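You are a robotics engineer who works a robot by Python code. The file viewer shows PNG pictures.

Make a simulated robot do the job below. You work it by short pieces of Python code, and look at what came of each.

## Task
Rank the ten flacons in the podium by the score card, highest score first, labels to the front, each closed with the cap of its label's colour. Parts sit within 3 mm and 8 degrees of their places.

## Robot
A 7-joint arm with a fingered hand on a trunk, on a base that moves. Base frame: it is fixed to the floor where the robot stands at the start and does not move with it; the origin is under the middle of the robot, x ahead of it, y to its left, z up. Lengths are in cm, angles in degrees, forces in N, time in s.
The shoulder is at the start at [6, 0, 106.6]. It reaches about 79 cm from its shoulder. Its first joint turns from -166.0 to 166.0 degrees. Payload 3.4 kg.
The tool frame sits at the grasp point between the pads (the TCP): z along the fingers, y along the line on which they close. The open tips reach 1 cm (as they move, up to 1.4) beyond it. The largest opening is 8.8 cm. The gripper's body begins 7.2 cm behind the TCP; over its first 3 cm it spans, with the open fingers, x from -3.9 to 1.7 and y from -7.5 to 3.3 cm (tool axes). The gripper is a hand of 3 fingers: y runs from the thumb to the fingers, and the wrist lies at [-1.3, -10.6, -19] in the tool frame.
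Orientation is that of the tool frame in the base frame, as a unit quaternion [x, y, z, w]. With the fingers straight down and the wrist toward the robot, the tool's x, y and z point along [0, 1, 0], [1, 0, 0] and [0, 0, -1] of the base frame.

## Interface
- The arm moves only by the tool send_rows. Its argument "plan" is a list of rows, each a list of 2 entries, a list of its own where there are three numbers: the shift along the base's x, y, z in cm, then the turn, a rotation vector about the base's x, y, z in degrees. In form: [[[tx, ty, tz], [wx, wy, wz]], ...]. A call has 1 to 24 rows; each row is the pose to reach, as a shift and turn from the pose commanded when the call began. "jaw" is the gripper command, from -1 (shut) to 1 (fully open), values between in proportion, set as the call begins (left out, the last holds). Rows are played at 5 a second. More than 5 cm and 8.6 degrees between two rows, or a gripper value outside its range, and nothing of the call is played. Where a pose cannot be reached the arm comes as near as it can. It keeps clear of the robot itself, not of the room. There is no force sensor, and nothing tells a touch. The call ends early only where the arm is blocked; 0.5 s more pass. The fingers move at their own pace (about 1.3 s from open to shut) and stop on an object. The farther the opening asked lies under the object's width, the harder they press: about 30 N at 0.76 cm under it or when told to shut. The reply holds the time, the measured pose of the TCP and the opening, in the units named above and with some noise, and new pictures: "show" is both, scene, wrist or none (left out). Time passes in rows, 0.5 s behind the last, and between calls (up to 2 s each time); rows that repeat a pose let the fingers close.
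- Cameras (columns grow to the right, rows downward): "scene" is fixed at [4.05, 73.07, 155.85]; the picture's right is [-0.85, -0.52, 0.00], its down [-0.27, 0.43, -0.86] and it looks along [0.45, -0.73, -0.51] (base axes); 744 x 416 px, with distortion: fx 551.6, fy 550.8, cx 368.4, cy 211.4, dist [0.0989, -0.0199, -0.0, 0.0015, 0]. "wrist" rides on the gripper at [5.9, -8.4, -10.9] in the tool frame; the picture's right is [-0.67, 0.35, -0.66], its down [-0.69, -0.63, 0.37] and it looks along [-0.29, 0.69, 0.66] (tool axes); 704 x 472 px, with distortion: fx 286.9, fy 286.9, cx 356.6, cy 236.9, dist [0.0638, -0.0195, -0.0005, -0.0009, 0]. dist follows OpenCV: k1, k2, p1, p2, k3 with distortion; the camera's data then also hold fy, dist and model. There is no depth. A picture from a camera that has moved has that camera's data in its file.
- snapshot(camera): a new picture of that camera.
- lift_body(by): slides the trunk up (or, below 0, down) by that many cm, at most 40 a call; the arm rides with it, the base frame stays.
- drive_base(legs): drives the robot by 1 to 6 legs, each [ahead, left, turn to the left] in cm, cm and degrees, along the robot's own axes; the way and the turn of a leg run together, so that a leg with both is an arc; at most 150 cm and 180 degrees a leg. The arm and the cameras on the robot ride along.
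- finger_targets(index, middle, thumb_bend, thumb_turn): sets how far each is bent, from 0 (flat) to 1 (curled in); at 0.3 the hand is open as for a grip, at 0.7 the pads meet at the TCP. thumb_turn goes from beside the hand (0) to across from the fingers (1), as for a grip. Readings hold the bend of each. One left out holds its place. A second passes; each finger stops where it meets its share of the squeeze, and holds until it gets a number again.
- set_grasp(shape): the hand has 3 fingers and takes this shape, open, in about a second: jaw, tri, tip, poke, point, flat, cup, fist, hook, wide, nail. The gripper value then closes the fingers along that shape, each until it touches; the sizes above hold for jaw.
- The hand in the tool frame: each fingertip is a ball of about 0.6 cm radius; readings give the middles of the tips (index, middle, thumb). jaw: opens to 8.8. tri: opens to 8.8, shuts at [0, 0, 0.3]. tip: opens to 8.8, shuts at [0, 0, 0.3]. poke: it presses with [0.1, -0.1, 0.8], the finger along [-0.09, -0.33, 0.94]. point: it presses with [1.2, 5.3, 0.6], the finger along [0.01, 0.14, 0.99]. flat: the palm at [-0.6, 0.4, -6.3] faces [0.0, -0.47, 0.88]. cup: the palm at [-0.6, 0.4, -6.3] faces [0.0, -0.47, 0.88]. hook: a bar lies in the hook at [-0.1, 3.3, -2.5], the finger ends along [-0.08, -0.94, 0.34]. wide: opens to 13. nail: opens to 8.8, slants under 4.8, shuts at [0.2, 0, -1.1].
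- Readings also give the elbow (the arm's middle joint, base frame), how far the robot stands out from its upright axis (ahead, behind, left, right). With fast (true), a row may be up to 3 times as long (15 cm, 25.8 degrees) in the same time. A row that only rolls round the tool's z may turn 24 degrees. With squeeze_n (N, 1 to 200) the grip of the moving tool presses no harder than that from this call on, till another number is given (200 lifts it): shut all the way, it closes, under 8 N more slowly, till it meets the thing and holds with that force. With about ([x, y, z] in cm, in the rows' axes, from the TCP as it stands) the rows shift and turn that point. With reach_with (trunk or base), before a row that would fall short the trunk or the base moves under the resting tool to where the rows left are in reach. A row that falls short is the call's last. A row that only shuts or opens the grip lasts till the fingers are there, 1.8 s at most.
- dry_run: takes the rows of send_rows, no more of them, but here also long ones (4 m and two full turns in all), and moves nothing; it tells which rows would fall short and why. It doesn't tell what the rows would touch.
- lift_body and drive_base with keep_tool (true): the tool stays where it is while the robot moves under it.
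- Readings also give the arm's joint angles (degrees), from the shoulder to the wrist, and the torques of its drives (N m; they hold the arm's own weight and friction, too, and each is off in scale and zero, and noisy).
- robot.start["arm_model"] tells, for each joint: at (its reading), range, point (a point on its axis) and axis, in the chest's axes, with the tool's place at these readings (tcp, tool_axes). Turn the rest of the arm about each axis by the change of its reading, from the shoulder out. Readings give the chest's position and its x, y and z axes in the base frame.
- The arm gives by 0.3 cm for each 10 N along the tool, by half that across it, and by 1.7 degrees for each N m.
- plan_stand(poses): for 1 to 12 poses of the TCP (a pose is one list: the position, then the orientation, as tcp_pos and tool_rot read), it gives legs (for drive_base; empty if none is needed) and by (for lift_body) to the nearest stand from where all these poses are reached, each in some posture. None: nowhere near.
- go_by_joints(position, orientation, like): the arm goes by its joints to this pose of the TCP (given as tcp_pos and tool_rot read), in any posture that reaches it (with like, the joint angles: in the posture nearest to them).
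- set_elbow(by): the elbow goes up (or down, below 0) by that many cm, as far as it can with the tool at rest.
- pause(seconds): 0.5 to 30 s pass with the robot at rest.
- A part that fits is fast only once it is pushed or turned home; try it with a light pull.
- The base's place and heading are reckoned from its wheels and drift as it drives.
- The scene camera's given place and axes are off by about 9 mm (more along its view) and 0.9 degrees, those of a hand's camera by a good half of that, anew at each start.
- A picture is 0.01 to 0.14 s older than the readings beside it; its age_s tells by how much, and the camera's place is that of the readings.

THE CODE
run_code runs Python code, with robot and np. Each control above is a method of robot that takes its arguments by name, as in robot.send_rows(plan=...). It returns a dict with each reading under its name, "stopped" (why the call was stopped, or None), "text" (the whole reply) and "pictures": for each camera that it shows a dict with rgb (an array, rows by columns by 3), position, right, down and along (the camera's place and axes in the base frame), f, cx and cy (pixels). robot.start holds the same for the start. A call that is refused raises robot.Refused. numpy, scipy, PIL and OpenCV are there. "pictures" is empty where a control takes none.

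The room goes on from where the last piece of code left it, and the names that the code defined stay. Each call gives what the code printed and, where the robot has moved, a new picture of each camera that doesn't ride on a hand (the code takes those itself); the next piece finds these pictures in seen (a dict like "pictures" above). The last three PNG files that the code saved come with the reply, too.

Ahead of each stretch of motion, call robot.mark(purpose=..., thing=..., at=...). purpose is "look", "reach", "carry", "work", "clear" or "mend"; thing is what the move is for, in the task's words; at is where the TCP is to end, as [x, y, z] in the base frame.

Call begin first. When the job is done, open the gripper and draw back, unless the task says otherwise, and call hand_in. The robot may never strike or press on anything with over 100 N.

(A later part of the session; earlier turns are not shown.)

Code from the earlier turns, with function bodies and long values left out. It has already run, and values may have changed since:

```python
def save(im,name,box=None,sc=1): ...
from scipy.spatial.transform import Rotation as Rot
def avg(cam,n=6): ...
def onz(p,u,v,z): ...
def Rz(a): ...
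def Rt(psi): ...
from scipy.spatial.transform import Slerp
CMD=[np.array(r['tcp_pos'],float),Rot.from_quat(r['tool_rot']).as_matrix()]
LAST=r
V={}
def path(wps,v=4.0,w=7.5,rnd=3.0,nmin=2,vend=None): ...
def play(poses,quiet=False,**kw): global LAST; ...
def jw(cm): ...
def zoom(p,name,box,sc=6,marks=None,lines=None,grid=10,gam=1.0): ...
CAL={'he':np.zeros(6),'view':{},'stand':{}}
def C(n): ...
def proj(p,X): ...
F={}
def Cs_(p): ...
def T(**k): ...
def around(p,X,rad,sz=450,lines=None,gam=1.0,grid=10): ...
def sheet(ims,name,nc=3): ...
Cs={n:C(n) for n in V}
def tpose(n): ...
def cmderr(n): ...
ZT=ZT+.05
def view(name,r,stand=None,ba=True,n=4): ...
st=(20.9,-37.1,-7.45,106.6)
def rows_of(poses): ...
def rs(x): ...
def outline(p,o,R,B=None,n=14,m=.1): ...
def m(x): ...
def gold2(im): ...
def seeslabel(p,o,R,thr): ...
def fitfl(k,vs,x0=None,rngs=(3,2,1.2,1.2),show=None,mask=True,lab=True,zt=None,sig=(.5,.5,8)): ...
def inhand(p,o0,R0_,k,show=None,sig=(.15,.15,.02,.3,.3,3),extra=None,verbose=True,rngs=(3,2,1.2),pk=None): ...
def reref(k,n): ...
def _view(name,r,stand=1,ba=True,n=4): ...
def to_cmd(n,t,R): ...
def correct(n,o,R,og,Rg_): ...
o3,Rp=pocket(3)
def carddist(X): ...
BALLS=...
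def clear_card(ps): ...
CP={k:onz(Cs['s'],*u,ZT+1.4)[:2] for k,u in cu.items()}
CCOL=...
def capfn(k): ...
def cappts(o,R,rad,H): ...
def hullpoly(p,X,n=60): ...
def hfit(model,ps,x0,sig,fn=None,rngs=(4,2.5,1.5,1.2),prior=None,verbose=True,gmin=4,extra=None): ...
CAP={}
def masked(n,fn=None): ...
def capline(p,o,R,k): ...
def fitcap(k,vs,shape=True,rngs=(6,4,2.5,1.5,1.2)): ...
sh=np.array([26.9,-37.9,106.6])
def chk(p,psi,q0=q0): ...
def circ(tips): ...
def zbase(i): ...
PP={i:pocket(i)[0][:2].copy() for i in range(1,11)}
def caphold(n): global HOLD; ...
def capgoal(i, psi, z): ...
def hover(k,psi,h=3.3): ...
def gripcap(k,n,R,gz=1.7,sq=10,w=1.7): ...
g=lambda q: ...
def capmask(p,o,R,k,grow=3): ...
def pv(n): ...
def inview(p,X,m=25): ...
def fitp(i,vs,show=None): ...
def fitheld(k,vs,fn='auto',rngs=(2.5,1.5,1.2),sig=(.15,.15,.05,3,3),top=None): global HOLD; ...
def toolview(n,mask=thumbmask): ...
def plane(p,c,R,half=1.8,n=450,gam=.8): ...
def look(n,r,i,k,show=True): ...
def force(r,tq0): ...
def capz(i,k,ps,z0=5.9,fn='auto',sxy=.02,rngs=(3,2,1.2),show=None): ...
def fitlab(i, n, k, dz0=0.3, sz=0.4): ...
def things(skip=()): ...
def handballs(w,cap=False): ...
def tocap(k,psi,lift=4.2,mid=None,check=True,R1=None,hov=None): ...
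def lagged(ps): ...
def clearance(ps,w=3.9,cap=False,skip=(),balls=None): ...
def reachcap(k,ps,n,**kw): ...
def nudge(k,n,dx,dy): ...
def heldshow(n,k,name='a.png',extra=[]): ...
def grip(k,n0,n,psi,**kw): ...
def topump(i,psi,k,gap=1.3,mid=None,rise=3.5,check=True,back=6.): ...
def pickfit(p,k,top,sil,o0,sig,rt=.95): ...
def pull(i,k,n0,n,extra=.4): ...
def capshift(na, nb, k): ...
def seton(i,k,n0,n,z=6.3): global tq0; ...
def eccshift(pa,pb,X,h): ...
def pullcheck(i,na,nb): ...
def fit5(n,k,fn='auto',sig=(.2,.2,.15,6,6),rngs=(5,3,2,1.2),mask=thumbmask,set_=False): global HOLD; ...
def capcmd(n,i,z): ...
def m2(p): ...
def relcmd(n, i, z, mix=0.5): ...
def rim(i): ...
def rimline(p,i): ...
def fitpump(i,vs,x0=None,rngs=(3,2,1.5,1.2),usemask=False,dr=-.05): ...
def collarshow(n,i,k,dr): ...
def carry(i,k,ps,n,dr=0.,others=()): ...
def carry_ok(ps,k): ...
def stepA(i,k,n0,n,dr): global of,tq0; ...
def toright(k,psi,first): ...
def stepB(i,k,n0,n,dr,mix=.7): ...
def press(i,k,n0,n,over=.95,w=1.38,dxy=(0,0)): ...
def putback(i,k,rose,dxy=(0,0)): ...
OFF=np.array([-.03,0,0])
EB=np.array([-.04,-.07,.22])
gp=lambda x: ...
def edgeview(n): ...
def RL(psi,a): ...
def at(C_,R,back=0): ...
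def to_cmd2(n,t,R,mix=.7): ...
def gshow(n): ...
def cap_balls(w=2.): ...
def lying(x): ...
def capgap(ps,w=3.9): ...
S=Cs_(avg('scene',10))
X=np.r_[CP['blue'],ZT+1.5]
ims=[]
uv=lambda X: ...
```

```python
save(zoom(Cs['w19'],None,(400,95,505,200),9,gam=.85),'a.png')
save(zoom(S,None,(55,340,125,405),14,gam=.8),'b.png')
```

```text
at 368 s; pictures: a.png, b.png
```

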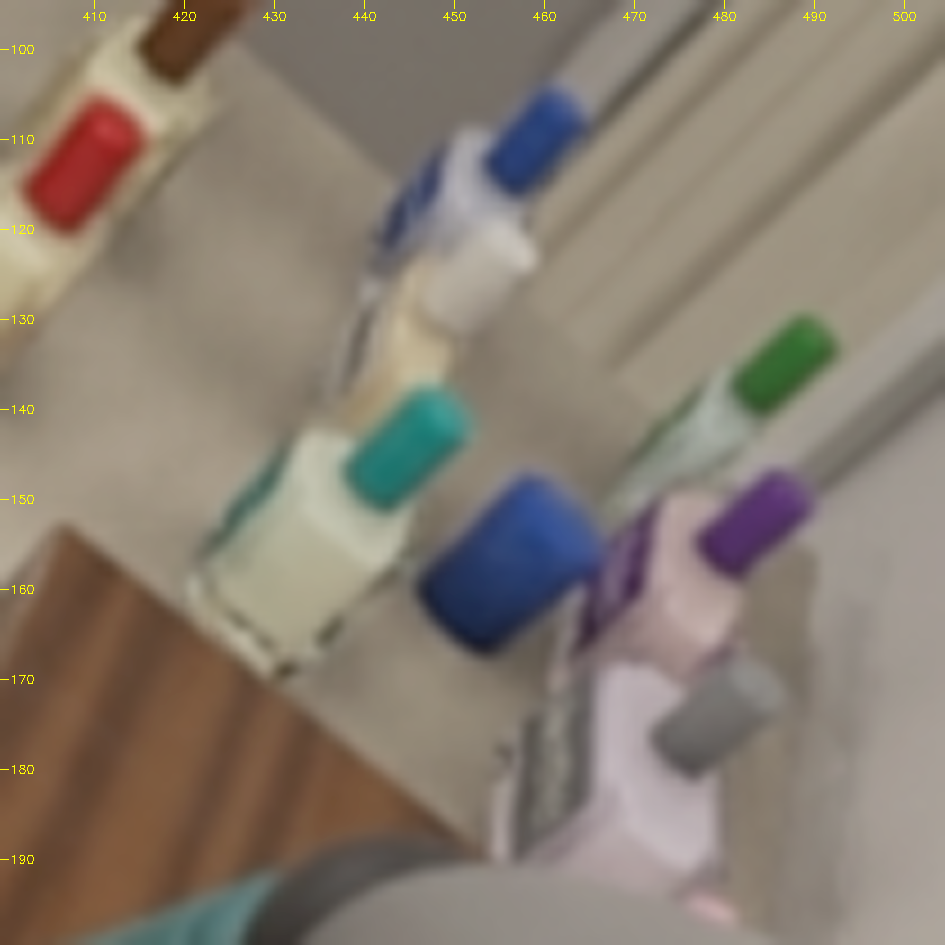

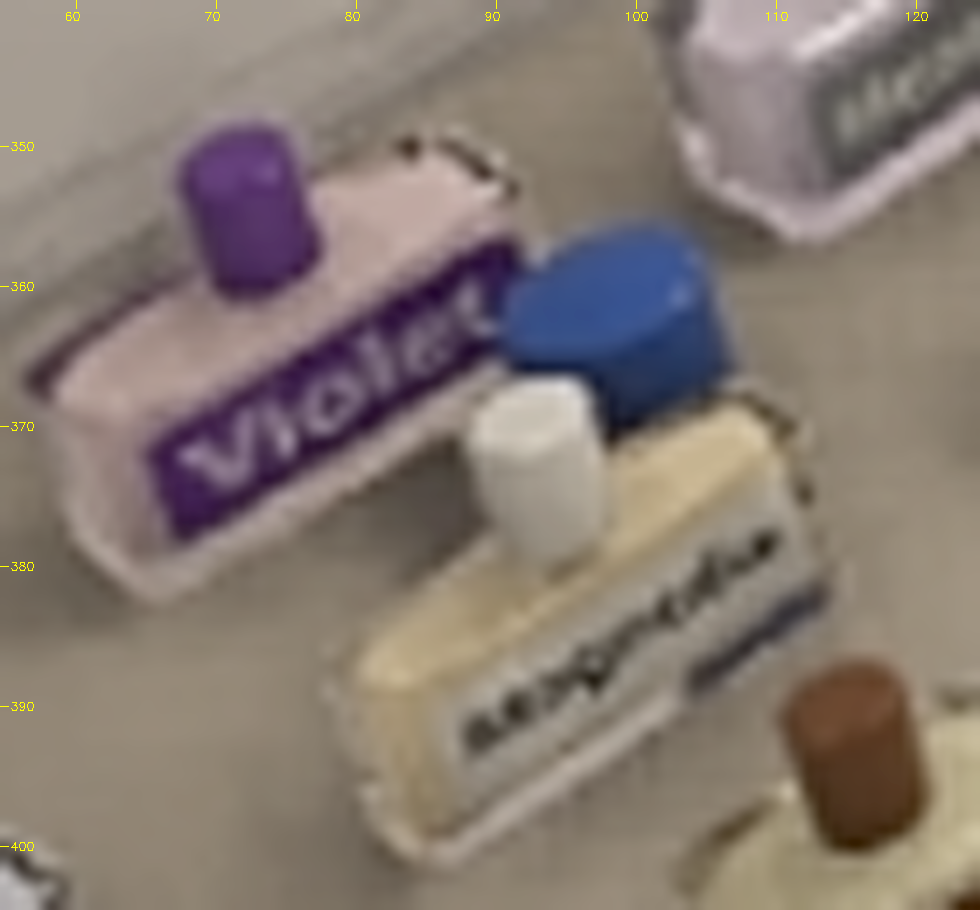

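```python
TT={}
for nm,a,b in [('blue',(97.8,360.8),(461.3,152.2)),('violet',(71.8,351.5),(486.7,149.5)),('mag',(92.6,369.3),(455.8,122.5)),('heather',(115.8,327),(483.3,171.2)),('teal',(137,343.3),(448.5,140.5)),('red',(159.8,361),(412,108.5)),('linden',(21.7,379),(489.6,132.3)),('blue2',(42,399.5),(461.7,107))]:
    res=T(s=a,w19=b);X_=res[0] if isinstance(res,tuple) else res;TT[nm]=X_;print(nm,res,uv(X_),round(X_[2]-ZT,2))
print(BALLS)
```

```text
blue (array([88.169, 35.061, 82.705]), [array([-0.,  0.]), array([-0.1,  0. ])]) [-1.61 67.29 -6.25] 2.53
violet (array([91.817, 37.06 , 84.935]), [array([-0., -0.]), array([-0.1,  0. ])]) [ 1.74 69.74 -4.02] 4.76
mag (array([84.486, 37.962, 84.94 ]), [array([0.1, 0.2]), array([ 0.2, -0. ])]) [-5.64 69.69 -4.02] 4.76
heather (array([90.803, 28.908, 84.934]), [array([-0.1, -0.1]), array([-0.2,  0. ])]) [ 1.8  61.53 -4.02] 4.76
teal (array([83.367, 29.904, 84.981]), [array([-0.1, -0.1]), array([-0.2,  0. ])]) [-5.71 61.55 -3.98] 4.8
red (array([75.927, 30.886, 84.982]), [array([0.1, 0.1]), array([ 0.1, -0. ])]) [-13.21  61.56  -3.98] 4.81
linden (array([92.902, 45.173, 84.925]), [array([0.1, 0.2]), array([ 0.1, -0. ])]) [ 1.77 77.93 -4.03] 4.75
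blue2 (array([85.468, 46.109, 84.971]), [array([0.2, 0.2]), array([ 0.2, -0. ])]) [-5.72 77.89 -3.99] 4.79
[([-1.3, -10.6, -19], 4.8), ([-1.3, -6.5, -13.5], 3.8), ([-1.1, -4, -9.5], 2.8), ([-1.1, 0, -7.5], 2.6), ([0, -3.5, -4], 1.5), ([0, -3, -1], 1), ([-0.3, 3.5, -3], 2.1), ([6.5, -9.3, -12.5], 2.6)]
at 368 s; pictures: none, as the robot has not moved
```

```python
CP['blue']=TT['blue'][:2].copy()
save(zoom(S,None,(130,180,680,416),3,gam=.7,grid=20),'a.png')
for nm,(u,v,z) in dict(leg1=(443,332,0),leg2=(517,369,0),edge1=(290,413,ZT),edge2=(455,268,ZT),rackFL=(308,378,ZT),rackFR=(374,321,ZT),trayFR=(262,404,ZT)).items(): X_=onz(S,u,v,z);print(nm,X_.round(1),uv(X_))
for nm,(u,v) in dict(farend=(430,103),far2=(468,136)).items(): X_=onz(Cs['w19'],u,v,ZT);print(nm,uv(X_))
Q=lambda R:Rot.from_matrix(R).as_quat().round(4).tolist()
for pb in (80,90):
  for pi_ in (-45,-60):
    poses=[np.r_[CP['blue'],ZT+1.75].tolist()+Q(Rt(pb)),np.r_[CP['blue'],ZT+9].tolist()+Q(Rt(pb)),np.r_[PP[4],zbase(4)+11].tolist()+Q(Rt(pi_)),np.r_[PP[4],zbase(4)+7].tolist()+Q(Rt(pi_))]
    try: print(pb,pi_,robot.plan_stand(poses=poses)['text'])
    except Exception as e: print(e)
  print(robot.plan_stand(poses=poses[:2])['text'])
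```

```text
leg1 [ 73.6 -91.3   0. ] [  0.31 -59.85 -88.96]
leg2 [ 41.1 -87.1   0. ] [-32.4  -59.96 -88.96]
edge1 [51.5 25.1 80.2] [-36.63  52.62  -8.78]
edge2 [ 44.9 -28.6  80.2] [-36.23  -1.43  -8.78]
rackFL [53.7 17.2 80.2] [-33.46  45.14  -8.78]
rackFR [51.5 -2.4 80.2] [-33.12  25.41  -8.78]
trayFR [57.  26.  80.2] [-31.38  54.29  -8.78]
farend [-10.82  82.4   -8.78]
far2 [ 0.26 82.81 -8.78]
80 -45 legs: [[22.5, 37.5, 0.0]]
by: -20.0
80 -60 legs: [[22.5, 37.5, 0.0]]
by: -20.0
legs: [[22.5, 45.0, 0.0]]
by: -20.0
90 -45 legs: [[22.5, 37.5, 0.0]]
by: -20.0
90 -60 legs: [[22.5, 37.5, 0.0]]
by: -20.0
legs: [[22.5, 45.0, 0.0]]
by: -20.0
at 368 s; pictures: scene, a.png
```

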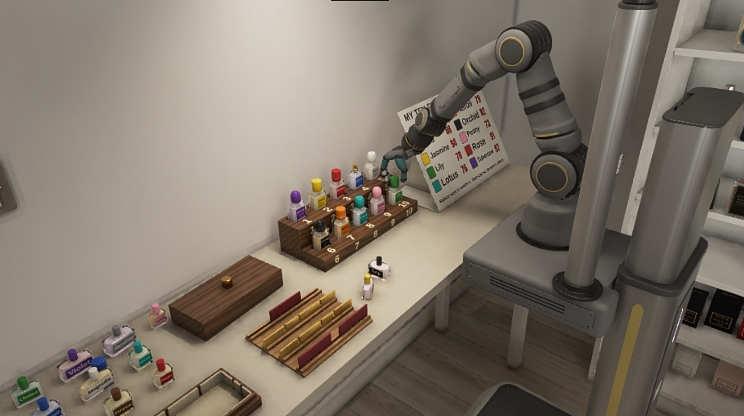

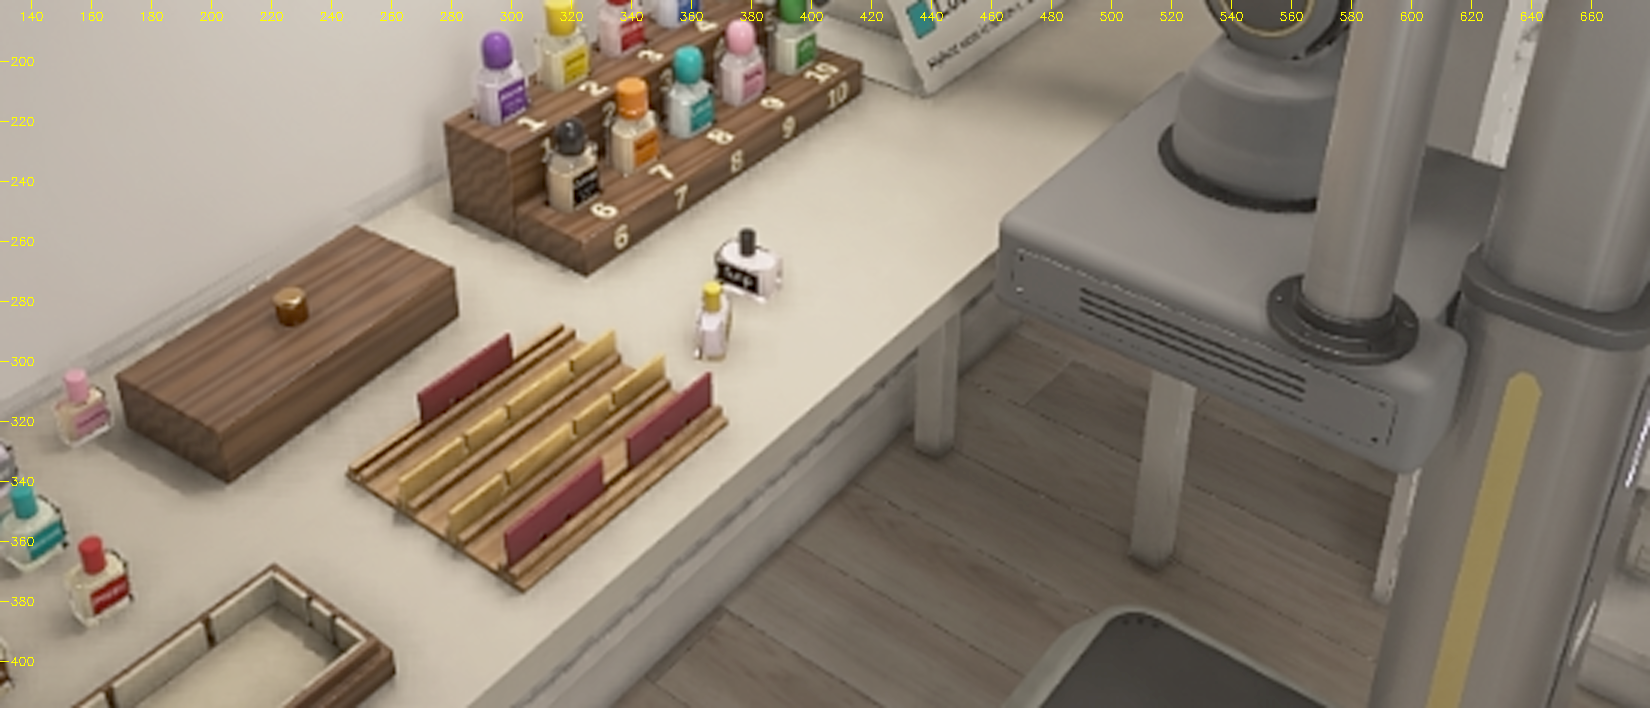

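```python
print({k:v for k,v in robot.start.items() if k not in('pictures','arm_model','text')})
am=robot.start['arm_model'];print(am)
rb=np.array([20.9,-37.1]);B=Rz(-7.45)[:2,:2]
loc=lambda X:np.r_[(X[:2]-rb)@B,X[2]].round(1)
for z in (86,88,90,92,94): print(z,'ring',loc(onz(S,552,229,z)),'cornerFL',loc(onz(S,463,253,z)),'FR',loc(onz(S,523,204,z)),'BL',loc(onz(S,600,318,z)))
for z in (78,80,82,84,86): print(z,'FL low',loc(onz(S,462,279,z)))
for z in (20,25,30,35): print(z,'base FL',loc(onz(S,500,382,z)))
```

```text
{'stopped': None, 'time_s': 0.0, 'tcp_pos': [6.83, -34.86, 109.65], 'tool_rot': [0.707, 0.708, 0.0, 0.001], 'width': 8.77, 'shape': 'jaw', 'bend': [0.3, 0.3, 0.3, 0.97], 'fingertips': [[0.53, 4.9, 0.07], [-0.83, 4.96, 0.31], [-0.09, -5.05, 0.12]], 'joint angles': [-7.3, -30.6, -91.5, 96.2, 6.4, 79.6, -86.4], 'joint torques': [-0.11, 4.98, 3.33, -4.35, 0.41, 0.01, 0.03], 'elbow': [-6.68, -5.23, 129.02], 'trunk travel left (down, up)': [-53.9, 5.1], 'robot x, y, heading': [-0.01, -0.09, -0.3], 'stands out': [24.5, 24.5, 24.0, 39.9], 'chest position': [-0.13, 0.09, 106.6], 'chest axes': [[1.0, 0.0, 0.0012], [0.0, 1.0, 0.0], [-0.0012, 0.0, 1.0]]}
{'at': [-7.3, -30.6, -91.52, 96.22, 6.36, 79.6, -86.35], 'range': [[-164.0, 164.0], [-84.0, 118.0], [-147.0, 147.0], [2.0, 147.0], [-164.0, 164.0], [-115.0, 115.0], [-172.0, 172.0]], 'point': [[6.11, 0.0, -15.32], [6.13, 0.0, 0.03], [2.19, -0.51, 6.76], [-6.63, -5.09, 22.41], [-6.73, -15.44, 24.27], [-3.39, -36.17, 22.02], [0.82, -36.17, 16.42]], 'axis': [[-0.0012, 0.0, -1.0], [-0.1271, 0.9919, 0.0002], [-0.5039, -0.0647, 0.8613], [0.8574, 0.0831, 0.5078], [0.1584, -0.9816, -0.1068], [0.7979, 0.0635, 0.5994], [0.6007, 0.0, -0.7995]], 'slides': [False, False, False, False, False, False, False], 'tcp': [7.18, -34.9, 3.02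], 'tool_axes': [[0.0001, 1.0, 0.0001], [1.0, -0.0001, -0.0015], [-0.0015, 0.0001, -1.0]]}
86 ring [ 9.  -9.7 86. ] cornerFL [20.3 12.6 86. ] FR [ 20.2 -17.3  86. ] BL [-11.3  16.1  86. ]
88 ring [ 7.9 -6.4 88. ] cornerFL [18.9 15.3 88. ] FR [ 18.7 -13.8  88. ] BL [-11.9  18.7  88. ]
90 ring [ 6.7 -3.  90. ] cornerFL [17.4 18.  90. ] FR [ 17.3 -10.2  90. ] BL [-12.5  21.3  90. ]
92 ring [ 5.6  0.3 92. ] cornerFL [15.9 20.7 92. ] FR [15.8 -6.7 92. ] BL [-13.   23.9  92. ]
94 ring [ 4.5  3.6 94. ] cornerFL [14.5 23.4 94. ] FR [14.3 -3.1 94. ] BL [-13.6  26.4  94. ]
78 FL low [20.6 11.7 78. ]
80 FL low [19.3 14.1 80. ]
82 FL low [17.9 16.6 82. ]
84 FL low [16.6 19.  84. ]
86 FL low [15.3 21.5 86. ]
20 base FL [ 20.8 -18.6  20. ]
25 base FL [ 18.9 -14.   25. ]
30 base FL [17.  -9.3 30. ]
35 base FL [15.1 -4.7 35. ]
at 368 s; pictures: none, as the robot has not moved
```

```python
W_=lambda u,v,z:np.r_[(o3+Rp@[u,v,0])[:2],z]
X=W_(-50,40,0);ims=[];ns=[]
poly=np.array([W_(u,v,0) for u,v in [(-77.5,8),(-77.5,32),(-77.5,56),(-53,56),(-28.5,56),(-28.5,32),(-28.5,8),(-53,8),(-77.5,8)]])
for n in V:
    if n=='s': continue
    p=Cs[n];d=X-p['position'];ang=np.degrees(np.arccos(d@p['along']/np.linalg.norm(d)))
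    if ang<50: ns.append((n,round(ang),uv(p['position']).round().tolist()))
print(ns)
for n in ['w0','w1','w2','w3']:
    p=Cs[n];ims.append(zoom(p,None,(0,0,704,472),1,gam=.8,grid=0))
sheet(ims,'a.png',2)
```

```text
[('w0', 45, [-82.0, -8.0, 33.0]), ('w19', 40, [-13.0, 15.0, 14.0]), ('w20', 40, [-14.0, 15.0, 8.0]), ('w30', 33, [-32.0, -29.0, 12.0]), ('w31', 33, [-32.0, -29.0, 6.0]), ('w34', 43, [-31.0, -3.0, 12.0]), ('w35', 43, [-32.0, -3.0, 6.0]), ('w36', 48, [-16.0, -1.0, 10.0]), ('w37', 48, [-16.0, -1.0, 8.0]), ('w38', 33, [-32.0, -55.0, 11.0]), ('w39', 33, [-31.0, -55.0, 6.0]), ('w40', 47, [-16.0, -8.0, 10.0]), ('w41', 48, [-17.0, -8.0, 8.0]), ('w42', 36, [-31.0, -34.0, 12.0]), ('w43', 39, [-32.0, -34.0, 5.0]), ('w44', 47, [-17.0, -16.0, 10.0]), ('w45', 48, [-17.0, -15.0, 8.0]), ('w50', 39, [-36.0, -19.0, 8.0]), ('w51', 39, [-36.0, -19.0, 5.0]), ('w53', 45, [-41.0, -27.0, 9.0]), ('w54', 45, [-41.0, -27.0, 5.0]), ('w55', 45, [-41.0, -27.0, 7.0]), ('w62', 34, [-36.0, -10.0, 9.0]), ('w63', 33, [-36.0, -10.0, 5.0]), ('w64', 49, [-16.0, -6.0, 16.0]), ('w65', 49, [-16.0, -6.0, 13.0]), ('w66', 49, [-17.0, -6.0, 13.0]), ('w69', 50, [-17.0, -6.0, 13.0]), ('w70', 25, [-37.0, -20.0, 9.0]), ('w71', 24, [-37.0, -20.0, 5.0]), ('w76', 27, [-37.0, -6.0, 8.0]), ('w77', 27, [-37.0, -6.0, 5.0])]
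at 368 s; pictures: a.png
```

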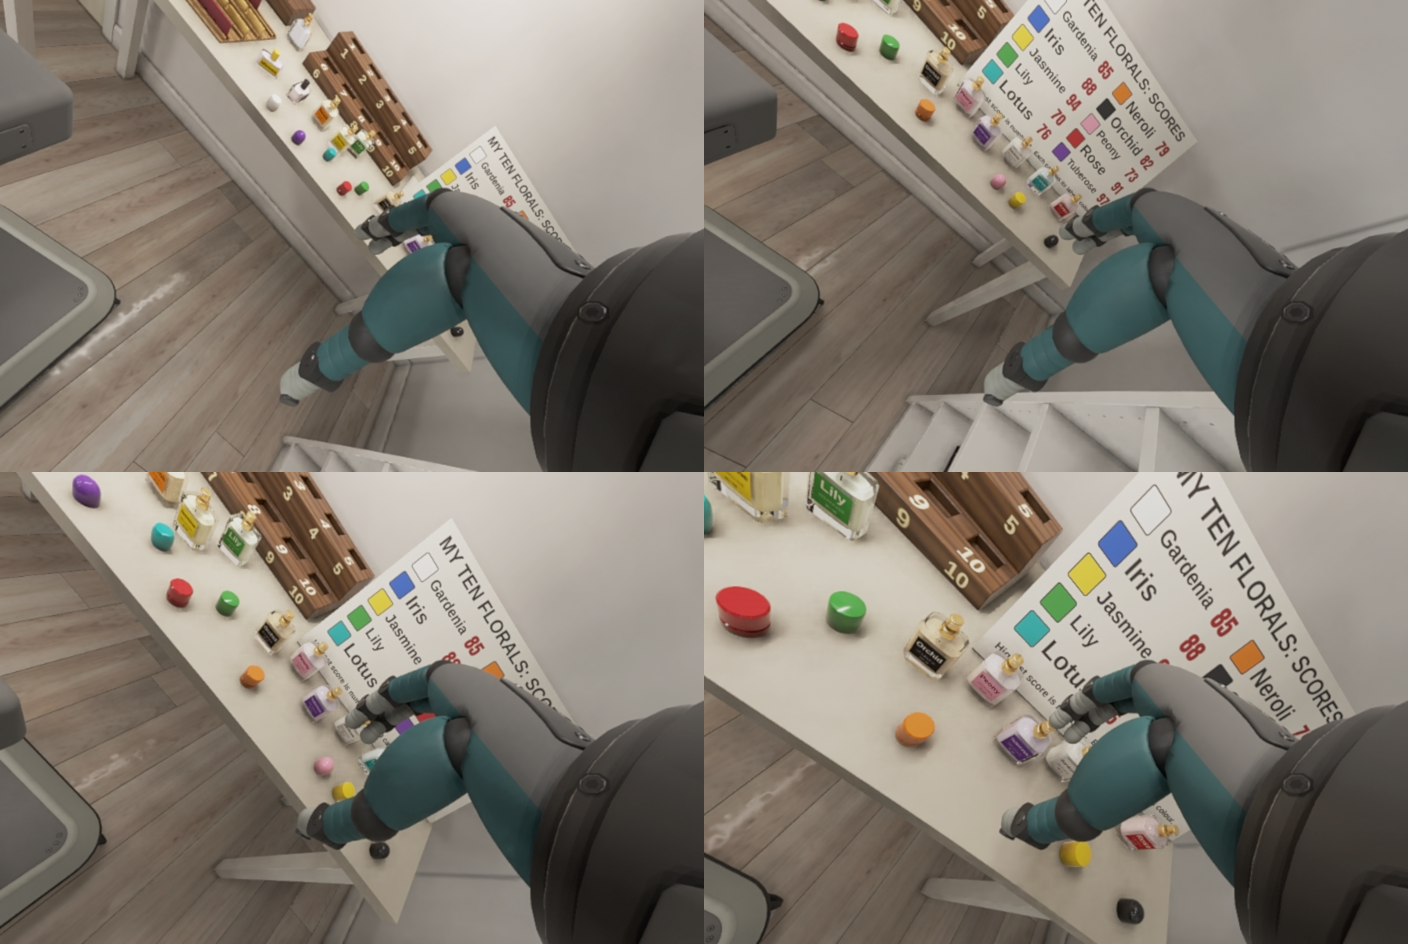

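```python
a=CMD[0]+[0,0,4.9];b=np.r_[W_(-9.5,-12,0)[:2],101.]
ps=path([(a,None),(b,None)],v=3.6,rnd=1.5);print(len(ps),clearance(ps[1:],3.9,skip=(10,)),np.round([p_[0] for p_ in ps],1))
d=robot.dry_run(plan=rows_of(ps))['text'];print(d)
assert d.startswith('every')
robot.mark(purpose='clear',thing='green cap',at=b.round(1).tolist())
r=play(ps);p=view('w130',r);print(cmderr('w130'));r0=r
save(p['rgb'],'w.png',sc=2)
```

```text
5 {'b5': 0.84, 'p5': 1.91, 'card': 3.63, 'b9': 4.56, 'b4': 4.7, 'p9': 5.37} [[ 71.5 -45.4  91.3]
 [ 71.4 -45.2  94.6]
 [ 70.8 -43.9  97.8]
 [ 70.3 -43.   99.9]
 [ 70.1 -42.5 101. ]]
every row is in reach
fingertips at the last pose, as now bent (base frame): [[72.5, -42.5, 100.7], [72.4, -43.9, 100.8], [67.5, -42.1, 100.9]]
t 370.0 tcp [70.24, -42.7, 101.12] err [ 0.168 -0.165  0.12 ] rerr [-0.181  0.05   0.183] w 3.96 q [-34.1, 2.3, -34.6, 118.0, -0.7, 23.3, 2.8] 
   tips [[0.46, 2.61, 0.45], [-0.93, 2.53, 0.3], [0.05, -2.55, 0.24]] tq [-0.08, -5.74, 0.36, -5.34, 0.0, -0.38, 0.05] chestz 106.72
he [ 0.238 -0.282 -1.164  0.428 -0.153  0.36 ] +- [0.013 0.012 0.022 0.024 0.024 0.021] stand {0: array([-0.094, -0.133,  0.162]), 2: array([-0.012,  0.016, -0.053])} cost 277.0638136078322
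tips [[0.5, 1.0], [-2.9, -0.0], [-3.2, 1.6], [-1.3, 0.6], [-1.5, 1.0], [1.4, -1.0]]
w130 13 [-0.051  0.016  0.007 -0.042  0.044  0.019]
ZT 80.177 pod 81.053 -31.837 -7.46
(array([-0.065, -0.252,  0.169]), array([0.077, 0.165, 0.056]))
at 370 s; pictures: scene, w.png
```

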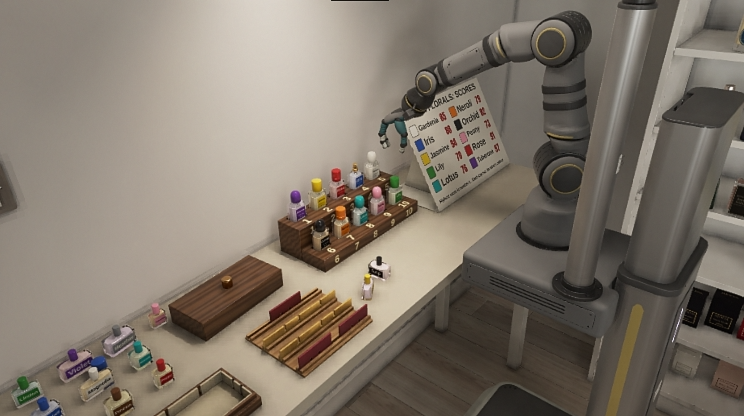

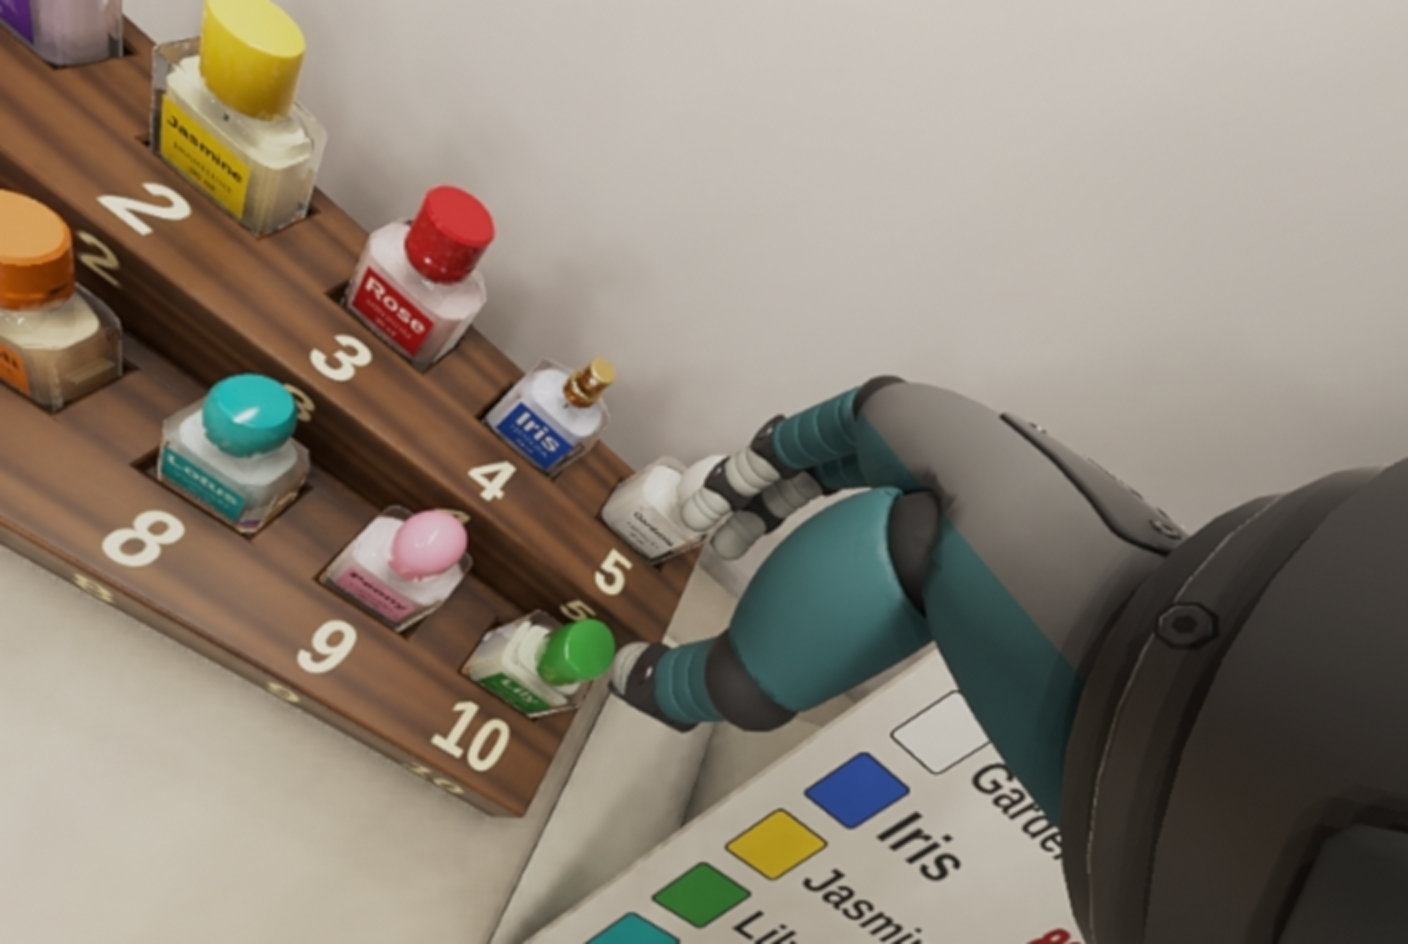

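```python
def still(n=6):
    rs=[robot.snapshot(camera='wrist') for _ in range(n)]
    return rs
rs=still(2);print([k for k in rs[0] if k!='pictures'])
robot.mark(purpose='reach',thing='blue cap',at=np.r_[CP['blue'],ZT+1.75].round(1).tolist())
r=robot.drive_base(legs=[[6,46,0]]);print(r['text']);LAST=r
```

```text
['stopped', 'text', 'taken']
time_s: 373.0
tcp_pos: [81.96, 2.87, 101.2]
tool_rot: [0.762, 0.647, -0.002, 0.001]
width: 3.96
shape: jaw
bend: [0.52, 0.52, 0.52, 1.0]
fingertips: [[0.46, 2.61, 0.45], [-0.93, 2.53, 0.3], [0.05, -2.55, 0.24]]
joint angles: [-34.0, 2.3, -34.5, 118.0, -0.5, 23.3, 2.7]
joint torques: [0.01, -5.2, 0.03, -5.07, 0.0, -0.44, 0.04]
elbow: [43.31, 7.53, 132.62]
trunk travel left (down, up): [-54.0, 5.0]
robot x, y, heading: [32.75, 8.17, -6.8]
stands out: [55.0, 26.5, 27.2, 27.6]
chest position: [32.68, 8.11, 106.8]
chest axes: [[0.9926, -0.1211, 0.0004], [0.1211, 0.9926, -0.0007], [-0.0003, 0.0007, 1.0]]
at 373 s; pictures: scene
```

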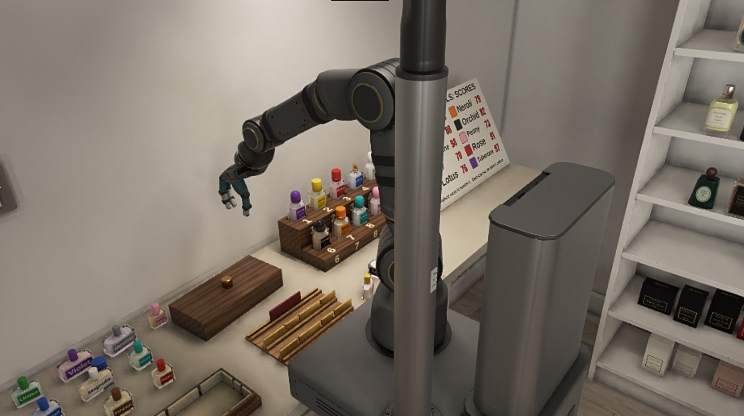

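```python
STAND=3;CMD[1]=Rz(.5)@CMD[1];CMD[0]=np.array([81.83,3.08,CMD[0][2]]);st=(32.72,8.14,-6.95,106.7);sh=np.array([38.8,7.4,106.7])
p=view('w131',r);print(cmderr('w131'),CAL['stand'])
ims=zoom(p,None,(0,0,704,472),2,gam=.9,grid=0,marks=[proj(p,f_['X'])[0] for f_ in F.values() if (f_['X']-p['position'])@p['along']>3 and np.abs(proj(p,f_['X'])).max()<1000])
save(ims,'w.png')
```

```text
he [ 0.238 -0.282 -1.164  0.428 -0.153  0.36 ] +- [0.013 0.012 0.022 0.024 0.024 0.021] stand {0: array([-0.094, -0.133,  0.162]), 2: array([-0.012,  0.016, -0.053]), 3: array([-0.127, -0.222, -0.267])} cost 277.09424987216613
tips [[0.5, 1.0], [-2.9, -0.0], [-3.2, 1.6], [-1.3, 0.6], [-1.5, 1.0], [1.4, -1.0]]
w131 1 [-0.    -0.     0.    -0.001  0.    -0.   ]
ZT 80.177 pod 81.052 -31.838 -7.47
(array([-0.034, -0.669,  0.113]), array([-0.088,  0.245, -0.091])) {0: array([-0.094, -0.133,  0.162]), 2: array([-0.012,  0.016, -0.053]), 3: array([-0.127, -0.222, -0.267])}
at 373 s; pictures: w.png
```

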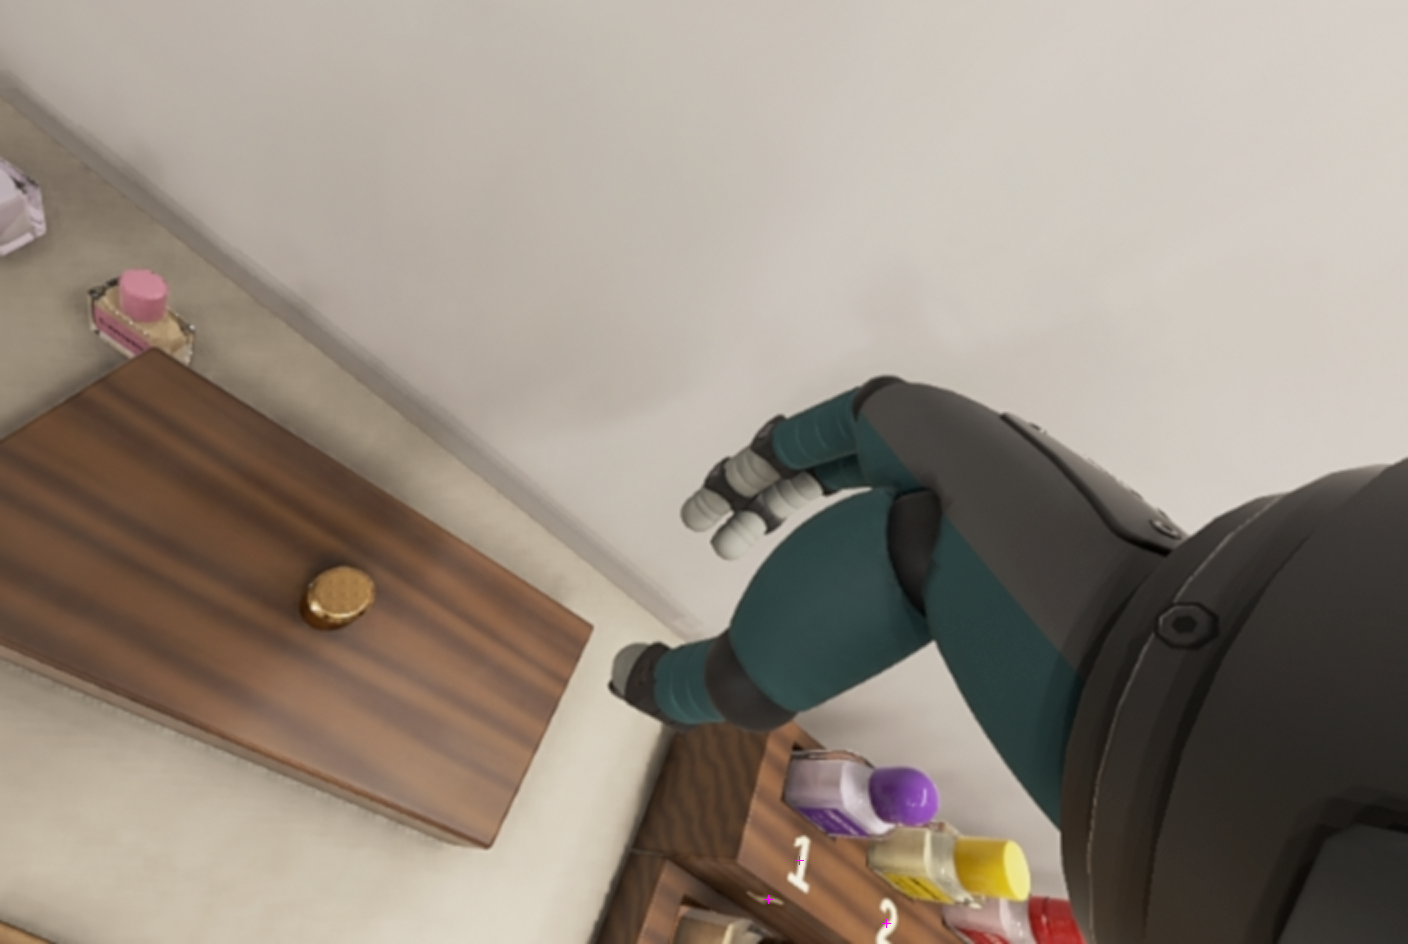

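```python
SB={'violet':[1.75,69.74,1.15,2.55],'mag':[-5.67,69.7,1.15,2.55],'heather':[1.8,61.53,1.15,2.55],'teal':[-5.7,61.55,1.25,1.6],'red':[-13.2,61.56,1.25,1.6],'brown':[-13.2,69.7,1.3,2],'linden':[1.77,77.9,1.1,2.2],'blue2':[-5.7,77.9,1.2,2.2],'pinkb':[1.8,53.3,1,1.5]}
def sdist(X):
    q=(X-o3)@Rp;z=X[...,2]-ZT;out={}
    def box(du,dv,dz):
        d=np.stack([du,dv,dz],-1);return np.linalg.norm(np.maximum(d,0),axis=-1)+np.minimum(d.max(-1),0)
    for nm,(u,v,hd,hw) in SB.items():
        a=box(np.abs(q[...,0]-u)-hd,np.abs(q[...,1]-v)-hw,z-3.1);b=box(np.hypot(q[...,0]-u,q[...,1]-v)-.7,-9+0*z,z-4.8);out[nm]=np.minimum(a,b)
    out['box']=box(np.abs(q[...,0]+5)-7,np.abs(q[...,1]-40)-12.5,z-6.)
    return out
def clear2(ps,w=3.6,cap=False,lag=True,E=None):
    D=(lagged(ps) if lag else [])+ps;B=handballs(w,cap);C_=np.array([c for c,_ in B],float);rr=np.array([x for _,x in B])
    X=np.array([P_+(EB*[1,1,.4] if E is None else E)+C_@R_.T for P_,R_ in D])
    return dict(sorted({k:round(float((d-rr).min()),2) for k,d in sdist(X).items()}.items(),key=lambda a:a[1])[:5])
for nm,(u,v) in dict(boxFL=(206,338),boxFR=(282,284)).items(): print(nm,uv(onz(S,u,v,ZT)))
for pb in (80,85,90,95,100,105):
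    print(pb,clear2([(np.r_[CP['blue'],ZT+z],Rt(pb)) for z in (1.75,2.5,3.5,4.5,5.5)],3.5,lag=False,E=np.zeros(3)))
e0=cmderr('w131')[0];pb=92
hv=np.r_[CP['blue'],ZT+7.]-[e0[0]+.1,e0[1],.2]
sl=Slerp([0,1],Rot.from_matrix([CMD[1],Rt(pb)]))
ps=path([(np.array([86.,24.,95.5]),sl(.68).as_matrix()),(hv+[-.2,-1.2,2.],sl(.97).as_matrix()),(hv,Rt(pb))],v=3.8,rnd=4.)
print(len(ps),clearance(ps,skip=('blue',)),clear2(ps));print(robot.dry_run(plan=rows_of(ps+[(hv-[0,0,5.3],Rt(pb))]))['text'])
```

```text
boxFL [-9.65 50.16 -8.78]
boxFR [-8.35 28.48 -8.78]
80 {'violet': 0.43, 'heather': 1.5, 'mag': 1.79, 'teal': 2.0, 'linden': 4.45}
85 {'violet': 0.7, 'heather': 1.24, 'mag': 1.53, 'teal': 2.25, 'linden': 4.46}
90 {'violet': 0.97, 'heather': 0.97, 'mag': 1.26, 'teal': 2.51, 'linden': 4.52}
95 {'heather': 0.72, 'mag': 1.01, 'violet': 1.25, 'teal': 2.78, 'linden': 4.61}
100 {'heather': 0.47, 'mag': 0.76, 'violet': 1.47, 'teal': 3.05, 'blue2': 4.73}
105 {'heather': 0.25, 'mag': 0.52, 'violet': 1.69, 'teal': 3.31, 'blue2': 4.72}
16 {'wall': 2.57, 'table': 5.94, 'b1': 17.63, 'p1': 17.64, 'p6': 20.56, 'b6': 21.3} {'mag': 2.33, 'violet': 2.41, 'heather': 3.63, 'teal': 4.54, 'linden': 6.04}
every row is in reach
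fingertips at the last pose, as now bent (base frame): [[87.7, 38.2, 81.3], [89.1, 38.2, 81.4], [88.4, 33.0, 81.6]]
at 373 s; pictures: scene
```

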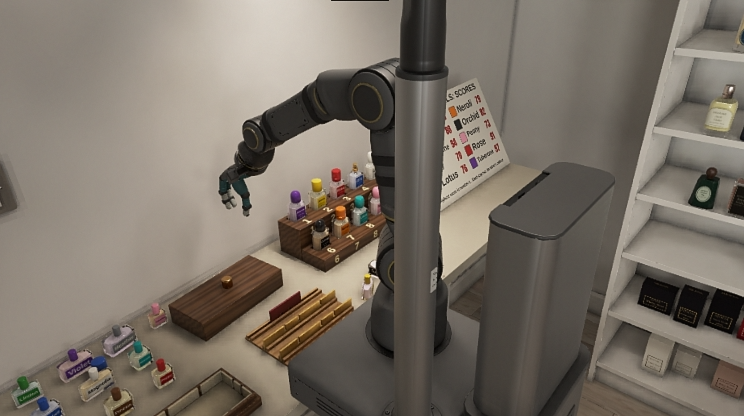

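```python
print(uv(onz(Cs['w131'],200,205,ZT)),uv(onz(S,430,340,0)))
pb=90
sl=Slerp([0,1],Rot.from_matrix([CMD[1],Rt(pb)]))
ps=path([(np.array([85.5,24.,95.5]),sl(.68).as_matrix()),(hv+[-.3,-1.2,2.],sl(.97).as_matrix()),(hv,Rt(pb))],v=3.8,rnd=4.)
print(clearance(ps,skip=('blue',)),clear2(ps))
robot.mark(purpose='reach',thing='blue cap',at=np.r_[CP['blue'],ZT+1.75].round(1).tolist())
r=play(ps,jaw=jw(3.6));p=view('w132',r);print(cmderr('w132'))
def sbl(p):
    L=[]
    for nm,(u,v,hd,hw) in SB.items():
        L.append((proj(p,np.array([W_(u+.65*np.cos(a),v+.65*np.sin(a),ZT+4.77) for a in np.linspace(0,6.284,20)])),(0,255,255)))
        L.append((proj(p,np.array([W_(u+a*hd,v+b*hw,ZT) for a,b in [(1,1),(1,-1),(-1,-1),(-1,1),(1,1)]])),(255,0,255)))
    return L
save(zoom(p,None,(120,90,520,420),3,gam=.8,grid=20,lines=sbl(p)+[capline(p,np.r_[CP['blue'],ZT],np.eye(3),'blue')]),'w.png')
```

```text
[ 7.28 44.53 -8.78] [  1.83 -52.5  -88.96]
{'wall': 2.93, 'table': 5.94, 'b1': 17.63, 'p1': 17.64, 'p6': 20.56, 'b6': 21.3} {'violet': 2.34, 'mag': 2.4, 'heather': 3.67, 'teal': 4.48, 'linden': 6.03}
t 377.1 tcp [88.21, 35.49, 87.03] err [ 0.107 -0.239  0.053] rerr [-0.229 -0.115  0.229] w 3.68 q [-26.2, 60.2, -0.4, 55.8, 42.1, 58.4, -92.4] 
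   tips [[0.45, 2.49, 0.29], [-0.96, 2.39, 0.23], [-0.05, -2.51, 0.21]] tq [0.56, -14.19, 0.62, -4.66, 0.39, -0.01, 0.0] chestz 106.84
few features 0
ZT 80.177 pod 81.052 -31.838 -7.46
(array([ 0.154, -0.678,  0.191]), array([-0.225, -0.198,  0.074]))
at 377 s; pictures: scene, w.png
```

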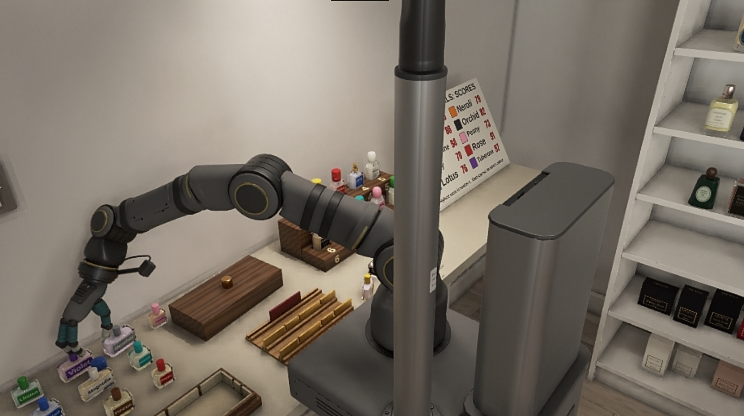

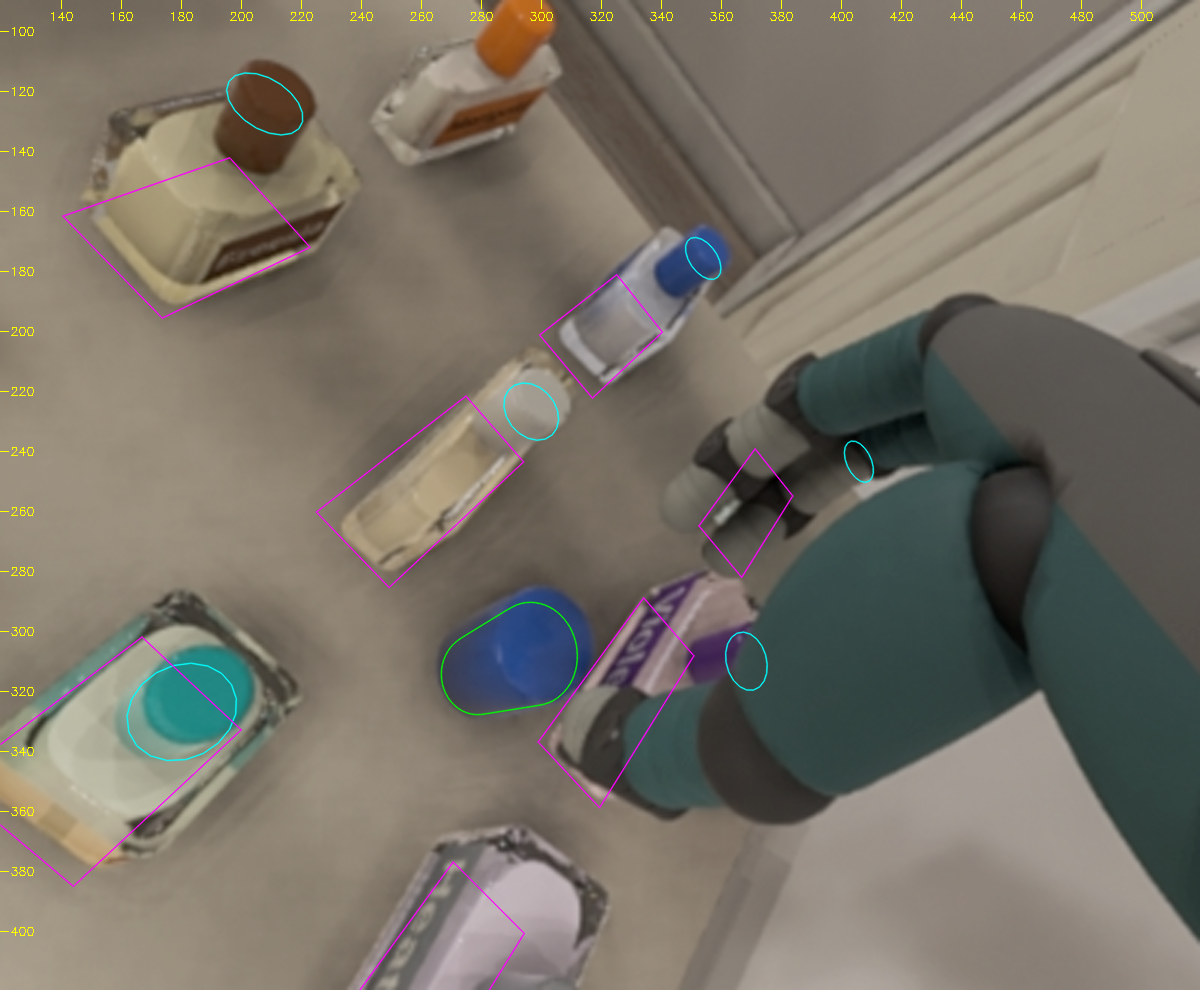

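```python
print({k:(np.round(v['rad'],2).tolist(),round(float(v['H']),2)) for k,v in CAP.items()}); print(CCOL.get('blue'))
p=dict(avg('wrist',10));V['w132']['rgb']=p['rgb'];Cs['w132']=C('w132');p=Cs['w132']
def mdl(x): return cappts(np.r_[x[:2],ZT],np.eye(3),np.array([1,1,1,1,1,1,.94])*x[2],x[3])
res=[]
for fn in (None,capfn('blue')):
    x,tg=hfit(mdl,[p],np.r_[CP['blue']+[.1,.2],1.2,2.6],[.5,.5,.15,.2],fn,(5,3,2,1.2));q_,_=hullpoly(p,mdl(x),80)
    res.append(zoom(p,None,(255,272,330,340),8,gam=.6,lines=[np.vstack([q_,q_[:1]])],marks=tg[0]))
sheet(res,'a.png',2)
sheet([plane(p,np.r_[x[:2],ZT+z],Rt(90),gam=.55) for z in (x[3],0)],'b.png',2)
```

```text
{'white': ([1.0, 1.15, 1.21, 1.17, 1.08, 1.0, 0.93], 2.68), 'purple': ([1.2, 1.2, 1.19, 1.11, 0.91, 0.57, 0.25], 2.71), 'teal': ([1.0, 1.15, 1.21, 1.17, 1.08, 1.0, 0.93], 2.68), 'red': ([1.22, 1.21, 1.18, 1.18, 1.18, 1.17, 1.06], 2.69), 'green': ([1.21, 1.21, 1.21, 1.21, 1.21, 1.21, 1.12], 2.66), 'orange': ([1.22, 1.21, 1.18, 1.18, 1.18, 1.17, 1.06], 2.69), 'pink': ([1.25, 1.25, 1.24, 1.16, 0.95, 0.6, 0.27], 2.71), 'yellow': ([1.2, 1.2, 1.2, 1.2, 1.2, 1.2, 1.16], 2.72), 'black': ([1.2, 1.2, 1.19, 1.11, 0.91, 0.57, 0.25], 2.71), 'blue': ([0.93, 0.97, 1.01, 1.05, 1.08, 1.1, 1.02], 2.58)}
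(35, 75, 180)
hfit [88.208 35.329  1.227  2.723] sd [0.009 0.011 0.008 0.032] n 46 med 0.18
hfit [88.236 35.348  1.195  2.73 ] sd [0.008 0.011 0.007 0.032] n 54 med 0.18
at 377 s; pictures: a.png, b.png
```

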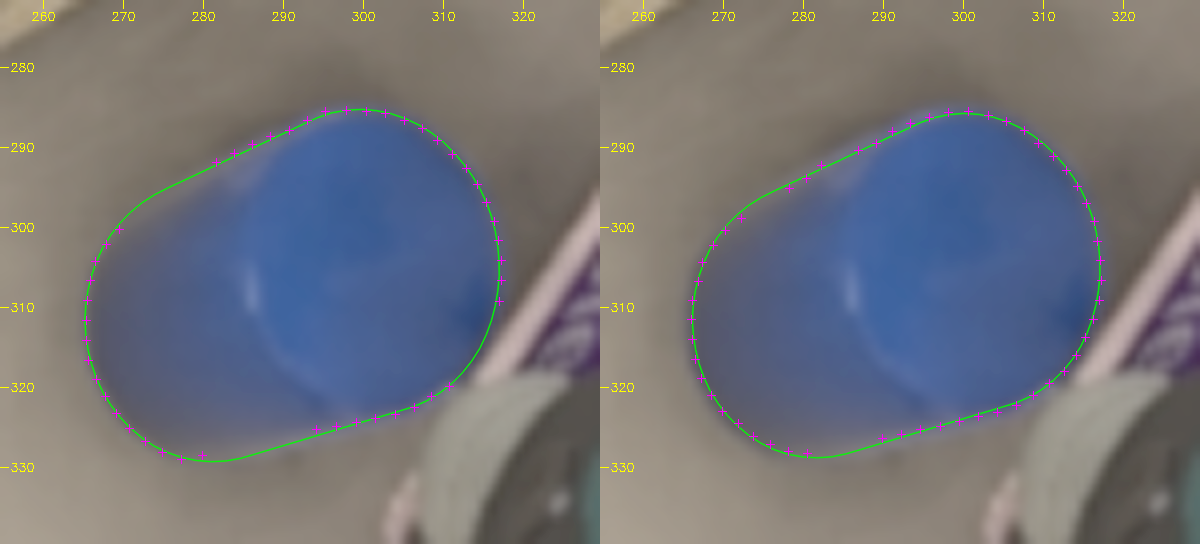

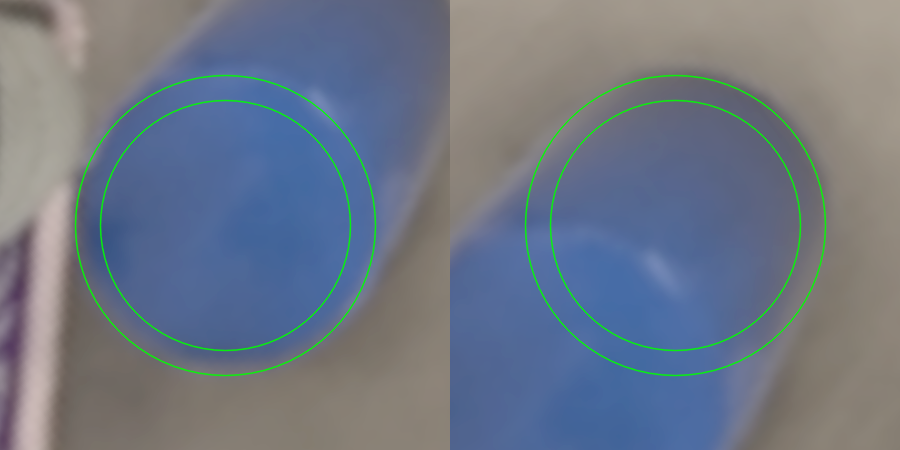

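```python
CAP['blue']={'rad':np.array([1.208]*6+[1.13]),'H':2.7};CP['blue']=np.array([88.22,35.32]);k='blue'
for v_ in SB.values(): v_[0]+=.02;v_[1]+=.27
e=cmderr('w132')[0];R=Rt(90)
t=np.r_[CP[k],ZT+1.75]-R@OFF;c=t-e
ps=path([(c+[0,0,3.6],None),(c,None)],v=1.8,rnd=.5);print(len(ps),c-CMD[0],clear2(ps,3.6,E=e))
robot.mark(purpose='reach',thing='blue cap',at=t.round(1).tolist())
r=play(ps);n='w133';p=view(n,r);print(cmderr(n))
t,Rw=tpose(n);q=toolview(n);c=CAP[k]
ims=[around(p,np.r_[CP[k],ZT+1.4],2.6,450,[capline(p,np.r_[CP[k],ZT],np.eye(3),k)],gam=.6,grid=0)]+[plane(q,Rw.T@(np.r_[CP[k],ZT+z]-t),np.eye(3),gam=.6) for z in (c['H'],0)]
sheet(ims,'a.png');save(zoom(p,None,(120,90,520,420),3,gam=.7,grid=20,lines=sbl(p)),'w.png');print(Rw.T@(np.r_[CP[k],ZT]-t))
```

```text
5 [-0.067  0.268 -5.241] {'heather': 0.99, 'violet': 1.01, 'mag': 1.22, 'teal': 2.47, 'linden': 4.52}
t 378.6 tcp [88.39, 35.71, 81.87] err [ 0.354 -0.288  0.134] rerr [-0.229 -0.115  0.229] w 3.68 q [-25.7, 67.2, 1.1, 53.0, 42.5, 54.7, -95.0] 
   tips [[0.45, 2.49, 0.29], [-0.96, 2.39, 0.23], [-0.05, -2.51, 0.21]] tq [-0.21, -14.69, 0.95, -4.58, 0.43, 0.01, -0.02] chestz 106.84
few features 0
ZT 80.177 pod 81.052 -31.838 -7.47
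(array([ 0.399, -0.788,  0.209]), array([-0.346, -0.056, -0.095]))
[0.217 0.12  1.768]
at 379 s; pictures: scene, a.png, w.png
```

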